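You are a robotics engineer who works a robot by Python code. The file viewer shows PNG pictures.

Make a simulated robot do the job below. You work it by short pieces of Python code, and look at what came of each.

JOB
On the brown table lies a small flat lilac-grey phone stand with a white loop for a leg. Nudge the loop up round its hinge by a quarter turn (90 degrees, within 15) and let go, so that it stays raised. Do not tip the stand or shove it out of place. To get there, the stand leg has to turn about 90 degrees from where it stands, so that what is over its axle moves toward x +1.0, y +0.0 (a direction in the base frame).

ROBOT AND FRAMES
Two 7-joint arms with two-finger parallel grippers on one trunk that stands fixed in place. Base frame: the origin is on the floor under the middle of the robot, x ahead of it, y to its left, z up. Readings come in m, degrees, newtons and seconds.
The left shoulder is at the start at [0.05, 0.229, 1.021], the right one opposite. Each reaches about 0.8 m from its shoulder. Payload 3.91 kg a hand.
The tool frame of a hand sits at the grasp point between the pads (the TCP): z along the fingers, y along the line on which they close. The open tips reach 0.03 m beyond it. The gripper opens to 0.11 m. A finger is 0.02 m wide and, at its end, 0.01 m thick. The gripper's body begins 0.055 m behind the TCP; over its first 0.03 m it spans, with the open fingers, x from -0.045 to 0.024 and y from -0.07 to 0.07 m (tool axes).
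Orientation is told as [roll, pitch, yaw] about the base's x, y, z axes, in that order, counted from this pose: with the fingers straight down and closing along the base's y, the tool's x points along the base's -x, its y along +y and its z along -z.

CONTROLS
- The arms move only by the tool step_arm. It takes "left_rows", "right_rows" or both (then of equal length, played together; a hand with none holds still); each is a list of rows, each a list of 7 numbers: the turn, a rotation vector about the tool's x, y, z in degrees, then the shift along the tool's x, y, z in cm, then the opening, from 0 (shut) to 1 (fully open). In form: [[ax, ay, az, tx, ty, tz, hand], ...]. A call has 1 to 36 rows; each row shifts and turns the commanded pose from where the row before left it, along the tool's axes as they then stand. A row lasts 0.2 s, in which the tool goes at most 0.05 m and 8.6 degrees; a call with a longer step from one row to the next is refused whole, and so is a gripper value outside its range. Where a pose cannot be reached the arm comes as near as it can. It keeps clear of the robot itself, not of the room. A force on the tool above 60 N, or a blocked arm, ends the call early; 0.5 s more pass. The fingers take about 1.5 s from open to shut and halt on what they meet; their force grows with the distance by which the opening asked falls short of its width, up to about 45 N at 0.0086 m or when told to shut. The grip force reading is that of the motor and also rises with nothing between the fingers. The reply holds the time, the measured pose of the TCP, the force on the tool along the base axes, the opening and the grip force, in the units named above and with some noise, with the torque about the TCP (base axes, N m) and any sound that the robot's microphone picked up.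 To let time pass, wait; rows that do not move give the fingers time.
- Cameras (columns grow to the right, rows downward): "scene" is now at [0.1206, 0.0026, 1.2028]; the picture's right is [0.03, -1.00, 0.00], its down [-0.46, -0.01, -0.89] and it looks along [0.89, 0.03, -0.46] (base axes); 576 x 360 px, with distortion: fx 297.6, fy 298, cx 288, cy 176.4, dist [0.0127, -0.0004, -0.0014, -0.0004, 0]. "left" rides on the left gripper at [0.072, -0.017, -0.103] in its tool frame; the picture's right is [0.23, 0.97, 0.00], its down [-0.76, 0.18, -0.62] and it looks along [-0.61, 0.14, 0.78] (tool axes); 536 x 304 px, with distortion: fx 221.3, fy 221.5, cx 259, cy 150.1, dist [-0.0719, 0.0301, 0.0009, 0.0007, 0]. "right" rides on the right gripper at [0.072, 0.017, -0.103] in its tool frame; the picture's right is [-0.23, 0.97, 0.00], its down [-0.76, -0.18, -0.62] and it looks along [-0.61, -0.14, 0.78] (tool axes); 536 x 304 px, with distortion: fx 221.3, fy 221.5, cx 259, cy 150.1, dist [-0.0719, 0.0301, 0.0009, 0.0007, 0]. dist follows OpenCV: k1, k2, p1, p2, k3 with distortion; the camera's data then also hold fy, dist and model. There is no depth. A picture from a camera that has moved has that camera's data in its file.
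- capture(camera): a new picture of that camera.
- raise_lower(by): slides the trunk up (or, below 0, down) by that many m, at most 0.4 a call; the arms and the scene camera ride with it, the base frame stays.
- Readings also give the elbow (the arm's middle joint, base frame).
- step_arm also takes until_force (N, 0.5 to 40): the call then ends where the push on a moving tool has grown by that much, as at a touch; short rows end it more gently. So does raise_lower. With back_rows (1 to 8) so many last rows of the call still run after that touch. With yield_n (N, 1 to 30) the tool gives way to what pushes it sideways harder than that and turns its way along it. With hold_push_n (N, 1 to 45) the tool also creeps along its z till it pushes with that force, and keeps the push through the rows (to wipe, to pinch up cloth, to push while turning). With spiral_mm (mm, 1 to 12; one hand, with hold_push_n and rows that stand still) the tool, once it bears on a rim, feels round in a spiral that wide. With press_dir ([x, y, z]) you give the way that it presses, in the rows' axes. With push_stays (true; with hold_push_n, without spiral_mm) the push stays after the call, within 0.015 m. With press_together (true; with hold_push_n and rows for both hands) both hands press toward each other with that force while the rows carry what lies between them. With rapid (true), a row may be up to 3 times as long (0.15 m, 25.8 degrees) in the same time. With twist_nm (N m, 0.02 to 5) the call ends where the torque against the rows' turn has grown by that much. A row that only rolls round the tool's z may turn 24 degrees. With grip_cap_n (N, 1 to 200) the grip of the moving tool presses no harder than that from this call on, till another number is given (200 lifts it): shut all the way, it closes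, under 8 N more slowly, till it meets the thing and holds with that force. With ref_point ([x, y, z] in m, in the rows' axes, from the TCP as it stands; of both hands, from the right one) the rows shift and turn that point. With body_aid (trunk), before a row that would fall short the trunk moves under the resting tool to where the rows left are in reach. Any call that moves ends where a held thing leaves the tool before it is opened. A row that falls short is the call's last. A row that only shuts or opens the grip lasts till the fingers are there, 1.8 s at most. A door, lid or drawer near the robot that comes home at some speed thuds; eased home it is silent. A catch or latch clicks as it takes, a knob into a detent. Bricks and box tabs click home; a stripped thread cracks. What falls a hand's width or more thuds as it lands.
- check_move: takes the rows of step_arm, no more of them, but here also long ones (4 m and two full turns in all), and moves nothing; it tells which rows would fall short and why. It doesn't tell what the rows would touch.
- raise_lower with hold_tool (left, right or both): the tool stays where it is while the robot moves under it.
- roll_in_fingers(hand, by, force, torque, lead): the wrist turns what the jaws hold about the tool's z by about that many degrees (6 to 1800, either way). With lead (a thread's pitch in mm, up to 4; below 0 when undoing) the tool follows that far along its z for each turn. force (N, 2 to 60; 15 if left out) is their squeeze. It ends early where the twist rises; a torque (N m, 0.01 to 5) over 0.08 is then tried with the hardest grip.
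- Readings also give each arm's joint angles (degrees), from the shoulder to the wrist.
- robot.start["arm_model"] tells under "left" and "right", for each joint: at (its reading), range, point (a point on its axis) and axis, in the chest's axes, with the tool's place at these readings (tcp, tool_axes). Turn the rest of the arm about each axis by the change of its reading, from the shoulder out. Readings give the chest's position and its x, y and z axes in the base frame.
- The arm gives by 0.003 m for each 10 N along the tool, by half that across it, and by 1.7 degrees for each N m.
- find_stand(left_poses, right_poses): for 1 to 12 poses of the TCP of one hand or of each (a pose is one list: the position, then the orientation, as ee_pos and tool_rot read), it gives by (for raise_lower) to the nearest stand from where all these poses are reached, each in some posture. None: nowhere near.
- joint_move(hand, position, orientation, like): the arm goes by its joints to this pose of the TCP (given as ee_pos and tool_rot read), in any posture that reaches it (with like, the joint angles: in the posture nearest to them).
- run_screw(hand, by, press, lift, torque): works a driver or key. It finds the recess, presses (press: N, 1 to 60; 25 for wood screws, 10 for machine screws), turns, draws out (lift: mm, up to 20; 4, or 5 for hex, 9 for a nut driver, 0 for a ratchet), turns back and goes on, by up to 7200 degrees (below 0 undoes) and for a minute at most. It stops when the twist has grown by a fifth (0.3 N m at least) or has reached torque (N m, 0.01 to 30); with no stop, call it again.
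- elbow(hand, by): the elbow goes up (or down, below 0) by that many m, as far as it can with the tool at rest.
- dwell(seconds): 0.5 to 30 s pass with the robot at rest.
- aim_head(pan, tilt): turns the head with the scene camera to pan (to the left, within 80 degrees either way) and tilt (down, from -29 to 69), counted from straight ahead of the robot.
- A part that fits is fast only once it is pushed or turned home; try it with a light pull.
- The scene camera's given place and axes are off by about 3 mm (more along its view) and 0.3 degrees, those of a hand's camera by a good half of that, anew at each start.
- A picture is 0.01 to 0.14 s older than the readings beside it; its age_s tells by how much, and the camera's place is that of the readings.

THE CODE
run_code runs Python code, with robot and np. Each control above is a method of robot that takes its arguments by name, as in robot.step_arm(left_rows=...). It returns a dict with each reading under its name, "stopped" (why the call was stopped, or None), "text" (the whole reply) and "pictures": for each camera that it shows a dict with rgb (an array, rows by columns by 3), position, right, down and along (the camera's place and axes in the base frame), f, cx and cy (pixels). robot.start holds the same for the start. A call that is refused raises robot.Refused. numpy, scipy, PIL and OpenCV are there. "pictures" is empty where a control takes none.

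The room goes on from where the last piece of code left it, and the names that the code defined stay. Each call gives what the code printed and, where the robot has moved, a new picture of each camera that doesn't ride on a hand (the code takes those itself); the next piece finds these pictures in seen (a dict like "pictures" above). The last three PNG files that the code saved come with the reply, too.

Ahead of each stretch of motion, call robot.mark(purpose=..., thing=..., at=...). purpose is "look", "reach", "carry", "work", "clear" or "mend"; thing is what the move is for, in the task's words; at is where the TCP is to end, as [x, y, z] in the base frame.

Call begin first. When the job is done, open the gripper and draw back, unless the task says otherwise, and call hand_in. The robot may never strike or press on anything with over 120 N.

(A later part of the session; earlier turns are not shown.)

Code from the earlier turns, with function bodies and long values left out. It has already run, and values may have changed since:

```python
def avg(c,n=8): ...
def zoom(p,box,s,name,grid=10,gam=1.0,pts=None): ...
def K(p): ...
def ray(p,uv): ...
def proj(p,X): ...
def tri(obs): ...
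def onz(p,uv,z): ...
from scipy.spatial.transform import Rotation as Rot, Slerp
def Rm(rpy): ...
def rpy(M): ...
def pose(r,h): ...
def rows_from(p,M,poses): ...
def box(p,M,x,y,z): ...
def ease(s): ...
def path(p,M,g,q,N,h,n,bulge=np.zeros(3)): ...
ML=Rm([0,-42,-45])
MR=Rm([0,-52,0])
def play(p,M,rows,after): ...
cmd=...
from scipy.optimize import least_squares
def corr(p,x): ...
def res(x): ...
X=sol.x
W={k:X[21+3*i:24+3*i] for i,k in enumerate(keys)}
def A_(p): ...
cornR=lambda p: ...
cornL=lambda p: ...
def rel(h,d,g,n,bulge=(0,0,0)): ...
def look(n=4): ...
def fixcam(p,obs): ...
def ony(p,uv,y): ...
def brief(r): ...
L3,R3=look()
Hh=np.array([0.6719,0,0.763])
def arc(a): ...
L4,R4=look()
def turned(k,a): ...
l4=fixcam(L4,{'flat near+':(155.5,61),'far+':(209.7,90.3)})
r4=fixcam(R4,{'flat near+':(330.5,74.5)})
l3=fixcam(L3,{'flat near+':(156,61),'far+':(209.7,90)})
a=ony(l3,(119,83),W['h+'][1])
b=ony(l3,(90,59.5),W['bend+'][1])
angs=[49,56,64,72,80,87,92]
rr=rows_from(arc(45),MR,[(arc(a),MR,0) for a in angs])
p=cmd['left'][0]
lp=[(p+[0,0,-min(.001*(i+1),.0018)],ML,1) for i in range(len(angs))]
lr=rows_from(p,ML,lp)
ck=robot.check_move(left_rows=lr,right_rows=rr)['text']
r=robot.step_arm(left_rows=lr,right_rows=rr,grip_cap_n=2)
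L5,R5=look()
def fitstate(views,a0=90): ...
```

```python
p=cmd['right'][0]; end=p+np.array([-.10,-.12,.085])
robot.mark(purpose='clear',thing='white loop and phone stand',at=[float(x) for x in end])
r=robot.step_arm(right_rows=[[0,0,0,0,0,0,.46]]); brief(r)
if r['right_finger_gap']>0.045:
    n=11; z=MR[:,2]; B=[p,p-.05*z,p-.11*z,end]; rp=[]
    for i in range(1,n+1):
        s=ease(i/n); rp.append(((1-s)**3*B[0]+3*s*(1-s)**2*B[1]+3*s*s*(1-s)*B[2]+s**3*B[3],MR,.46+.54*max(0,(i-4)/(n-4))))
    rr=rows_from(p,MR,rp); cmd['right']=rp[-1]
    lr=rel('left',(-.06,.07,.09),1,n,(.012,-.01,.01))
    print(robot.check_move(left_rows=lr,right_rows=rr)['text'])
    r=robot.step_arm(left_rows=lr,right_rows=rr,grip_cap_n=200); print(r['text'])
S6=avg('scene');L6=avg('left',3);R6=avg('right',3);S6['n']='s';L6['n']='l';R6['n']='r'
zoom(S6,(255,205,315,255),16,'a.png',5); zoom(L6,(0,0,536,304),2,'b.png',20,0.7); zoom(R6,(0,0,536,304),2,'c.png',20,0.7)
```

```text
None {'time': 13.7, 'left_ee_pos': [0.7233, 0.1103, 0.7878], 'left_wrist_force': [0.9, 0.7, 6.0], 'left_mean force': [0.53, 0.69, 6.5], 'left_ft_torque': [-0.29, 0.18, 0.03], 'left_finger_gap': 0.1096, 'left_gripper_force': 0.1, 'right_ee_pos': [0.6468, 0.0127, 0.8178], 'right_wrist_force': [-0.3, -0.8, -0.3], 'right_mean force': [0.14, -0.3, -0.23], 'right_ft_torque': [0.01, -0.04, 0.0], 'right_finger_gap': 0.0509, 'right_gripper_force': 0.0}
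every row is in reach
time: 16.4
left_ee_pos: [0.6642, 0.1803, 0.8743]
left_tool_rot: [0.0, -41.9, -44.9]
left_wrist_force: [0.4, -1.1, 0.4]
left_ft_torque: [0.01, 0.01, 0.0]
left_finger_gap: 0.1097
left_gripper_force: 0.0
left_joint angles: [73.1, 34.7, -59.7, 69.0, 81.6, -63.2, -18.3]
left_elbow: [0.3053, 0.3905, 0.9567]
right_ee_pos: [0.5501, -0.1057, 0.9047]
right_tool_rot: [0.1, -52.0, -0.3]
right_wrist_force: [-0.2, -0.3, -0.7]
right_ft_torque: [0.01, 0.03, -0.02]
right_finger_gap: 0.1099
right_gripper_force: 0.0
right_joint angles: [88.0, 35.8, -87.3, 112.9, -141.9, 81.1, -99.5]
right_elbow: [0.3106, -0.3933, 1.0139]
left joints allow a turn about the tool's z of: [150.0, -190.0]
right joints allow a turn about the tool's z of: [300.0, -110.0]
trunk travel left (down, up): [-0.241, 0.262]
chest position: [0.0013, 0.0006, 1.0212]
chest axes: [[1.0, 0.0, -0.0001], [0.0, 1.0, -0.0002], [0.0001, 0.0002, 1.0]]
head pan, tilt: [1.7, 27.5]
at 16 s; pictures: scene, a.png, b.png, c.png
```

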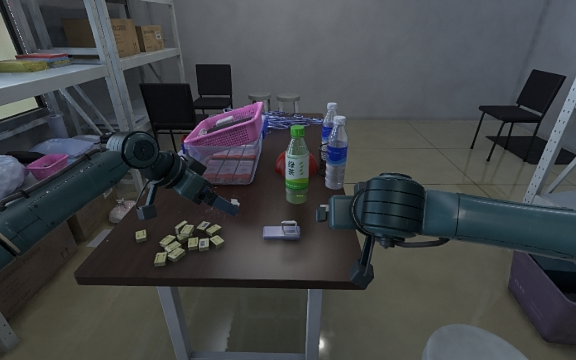

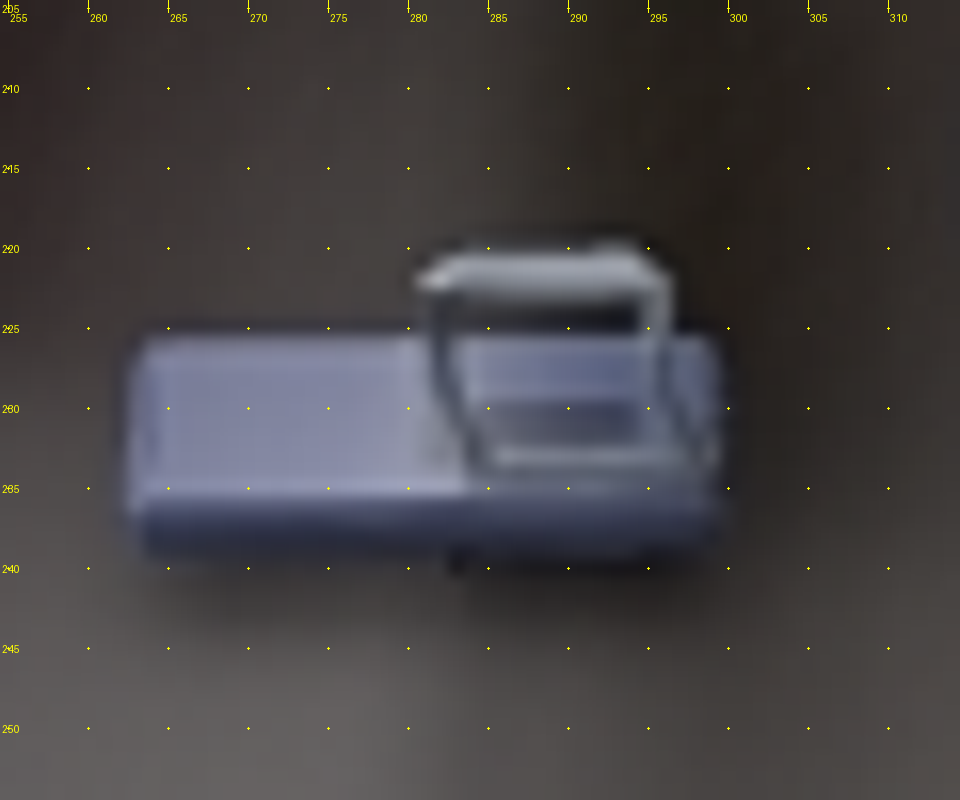

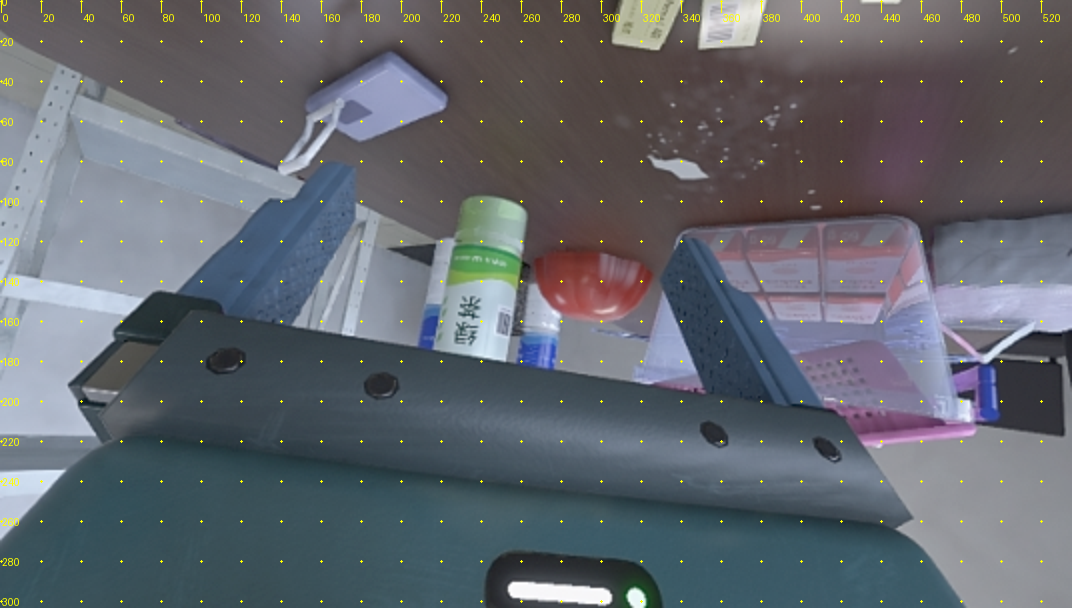

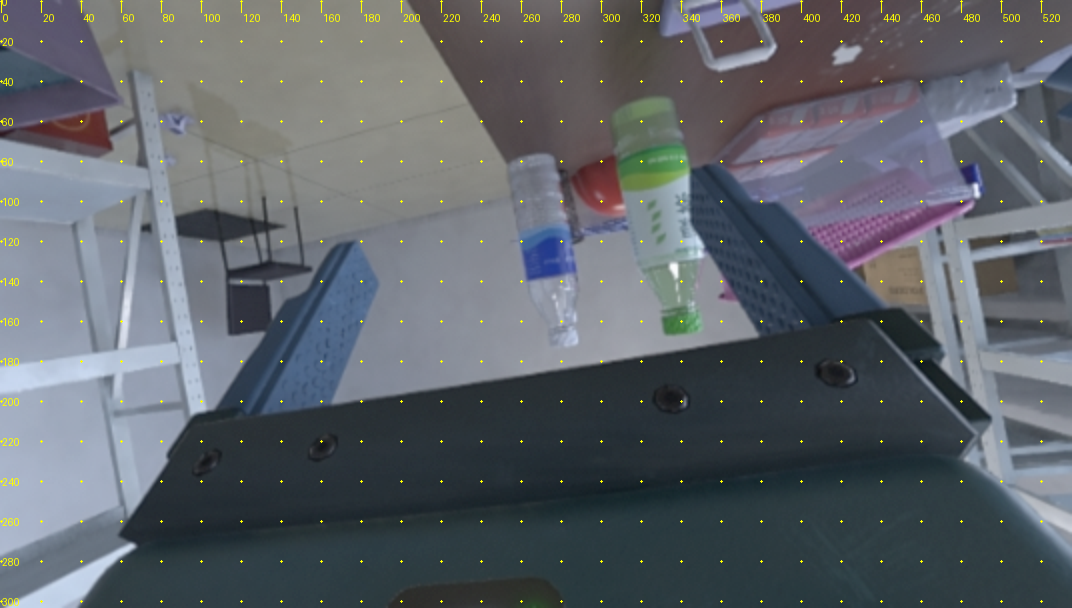

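```python
fitstate([(S6,{'tip-':(295.3,221.7),'tip+':(281.7,222),'h-':(298,233.3),'h+':(284.5,233.5),'far+':(263.5,225.6),'far-':(299,225.6)}),
(L6,{'h+':(169,51),'tip+':(147.5,82.5),'tip-':(140.5,84.5),'far-':(179,70)}),
(R6,{'tip-':(356,32.5),'tip+':(385.5,25)})])
r=robot.dwell(seconds=2)
L7=avg('left',3)
zoom(L6,(125,15,235,100),9,'a.png',5); zoom(L7,(125,15,235,100),9,'b.png',5)
```

```text
turn 88.7 deg, stand shift [0.0019 0.0004] yaw 2.1 rms 1.4959655684316377
[ 0.4 -0.3  0.5 -0.4 -0.2 -0.1  0.   0.5  0.8  0.2 -0.4  0.4 -0.4 -0.1
  0.1 -0.2 -0.1  0.6  0.1 -0.6 -0.1 -1.1  0.6  6.1 -5.3 -1.8  0.2  0.3
  0.2  0.   0.4  0.3 -0.1]
at 18 s; pictures: scene, a.png, b.png
```

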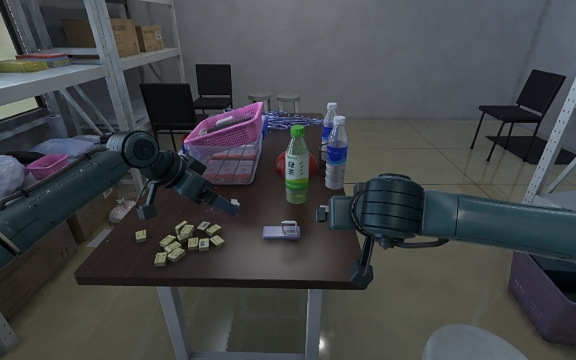

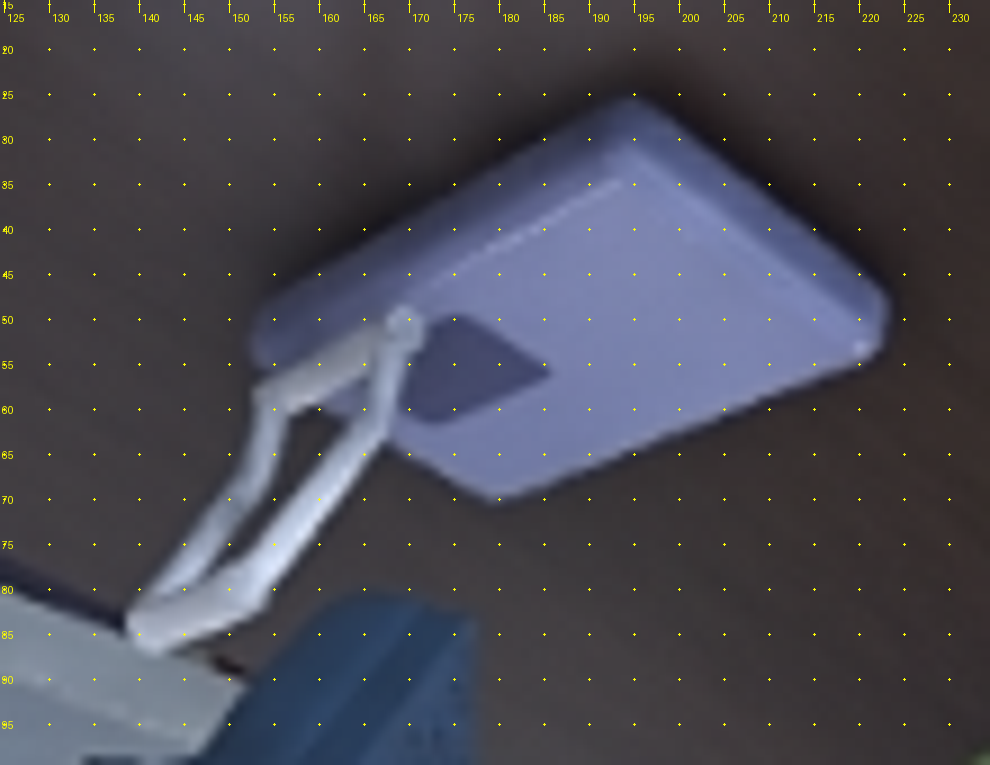

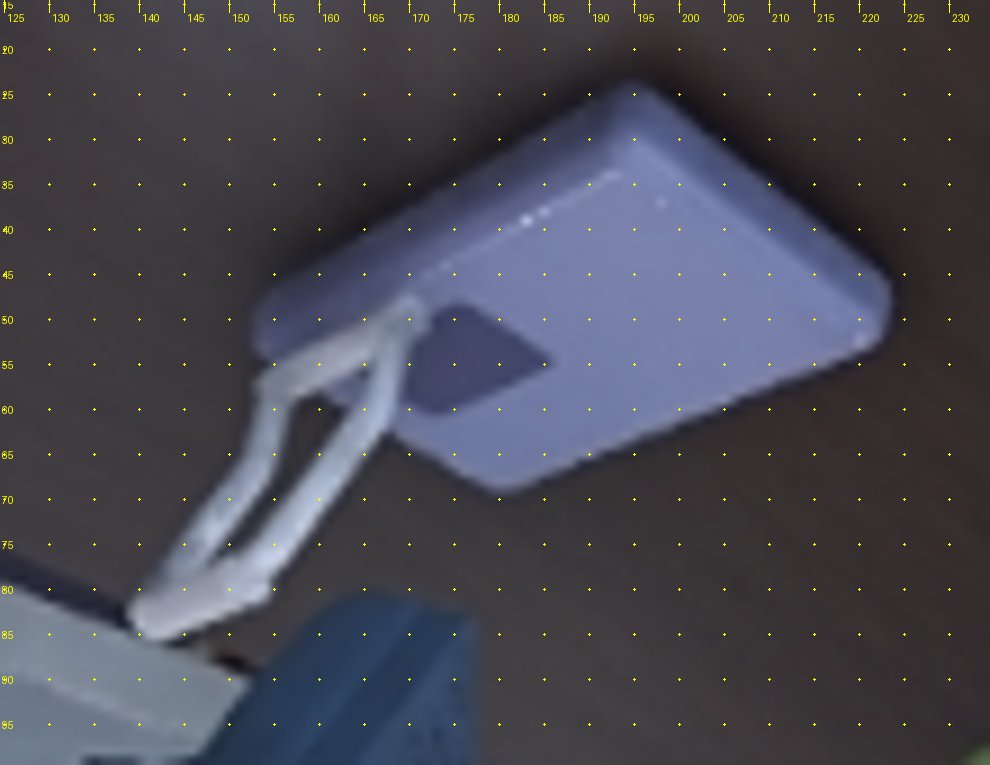

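Request:
hand_in()

```text
Handed in.
```

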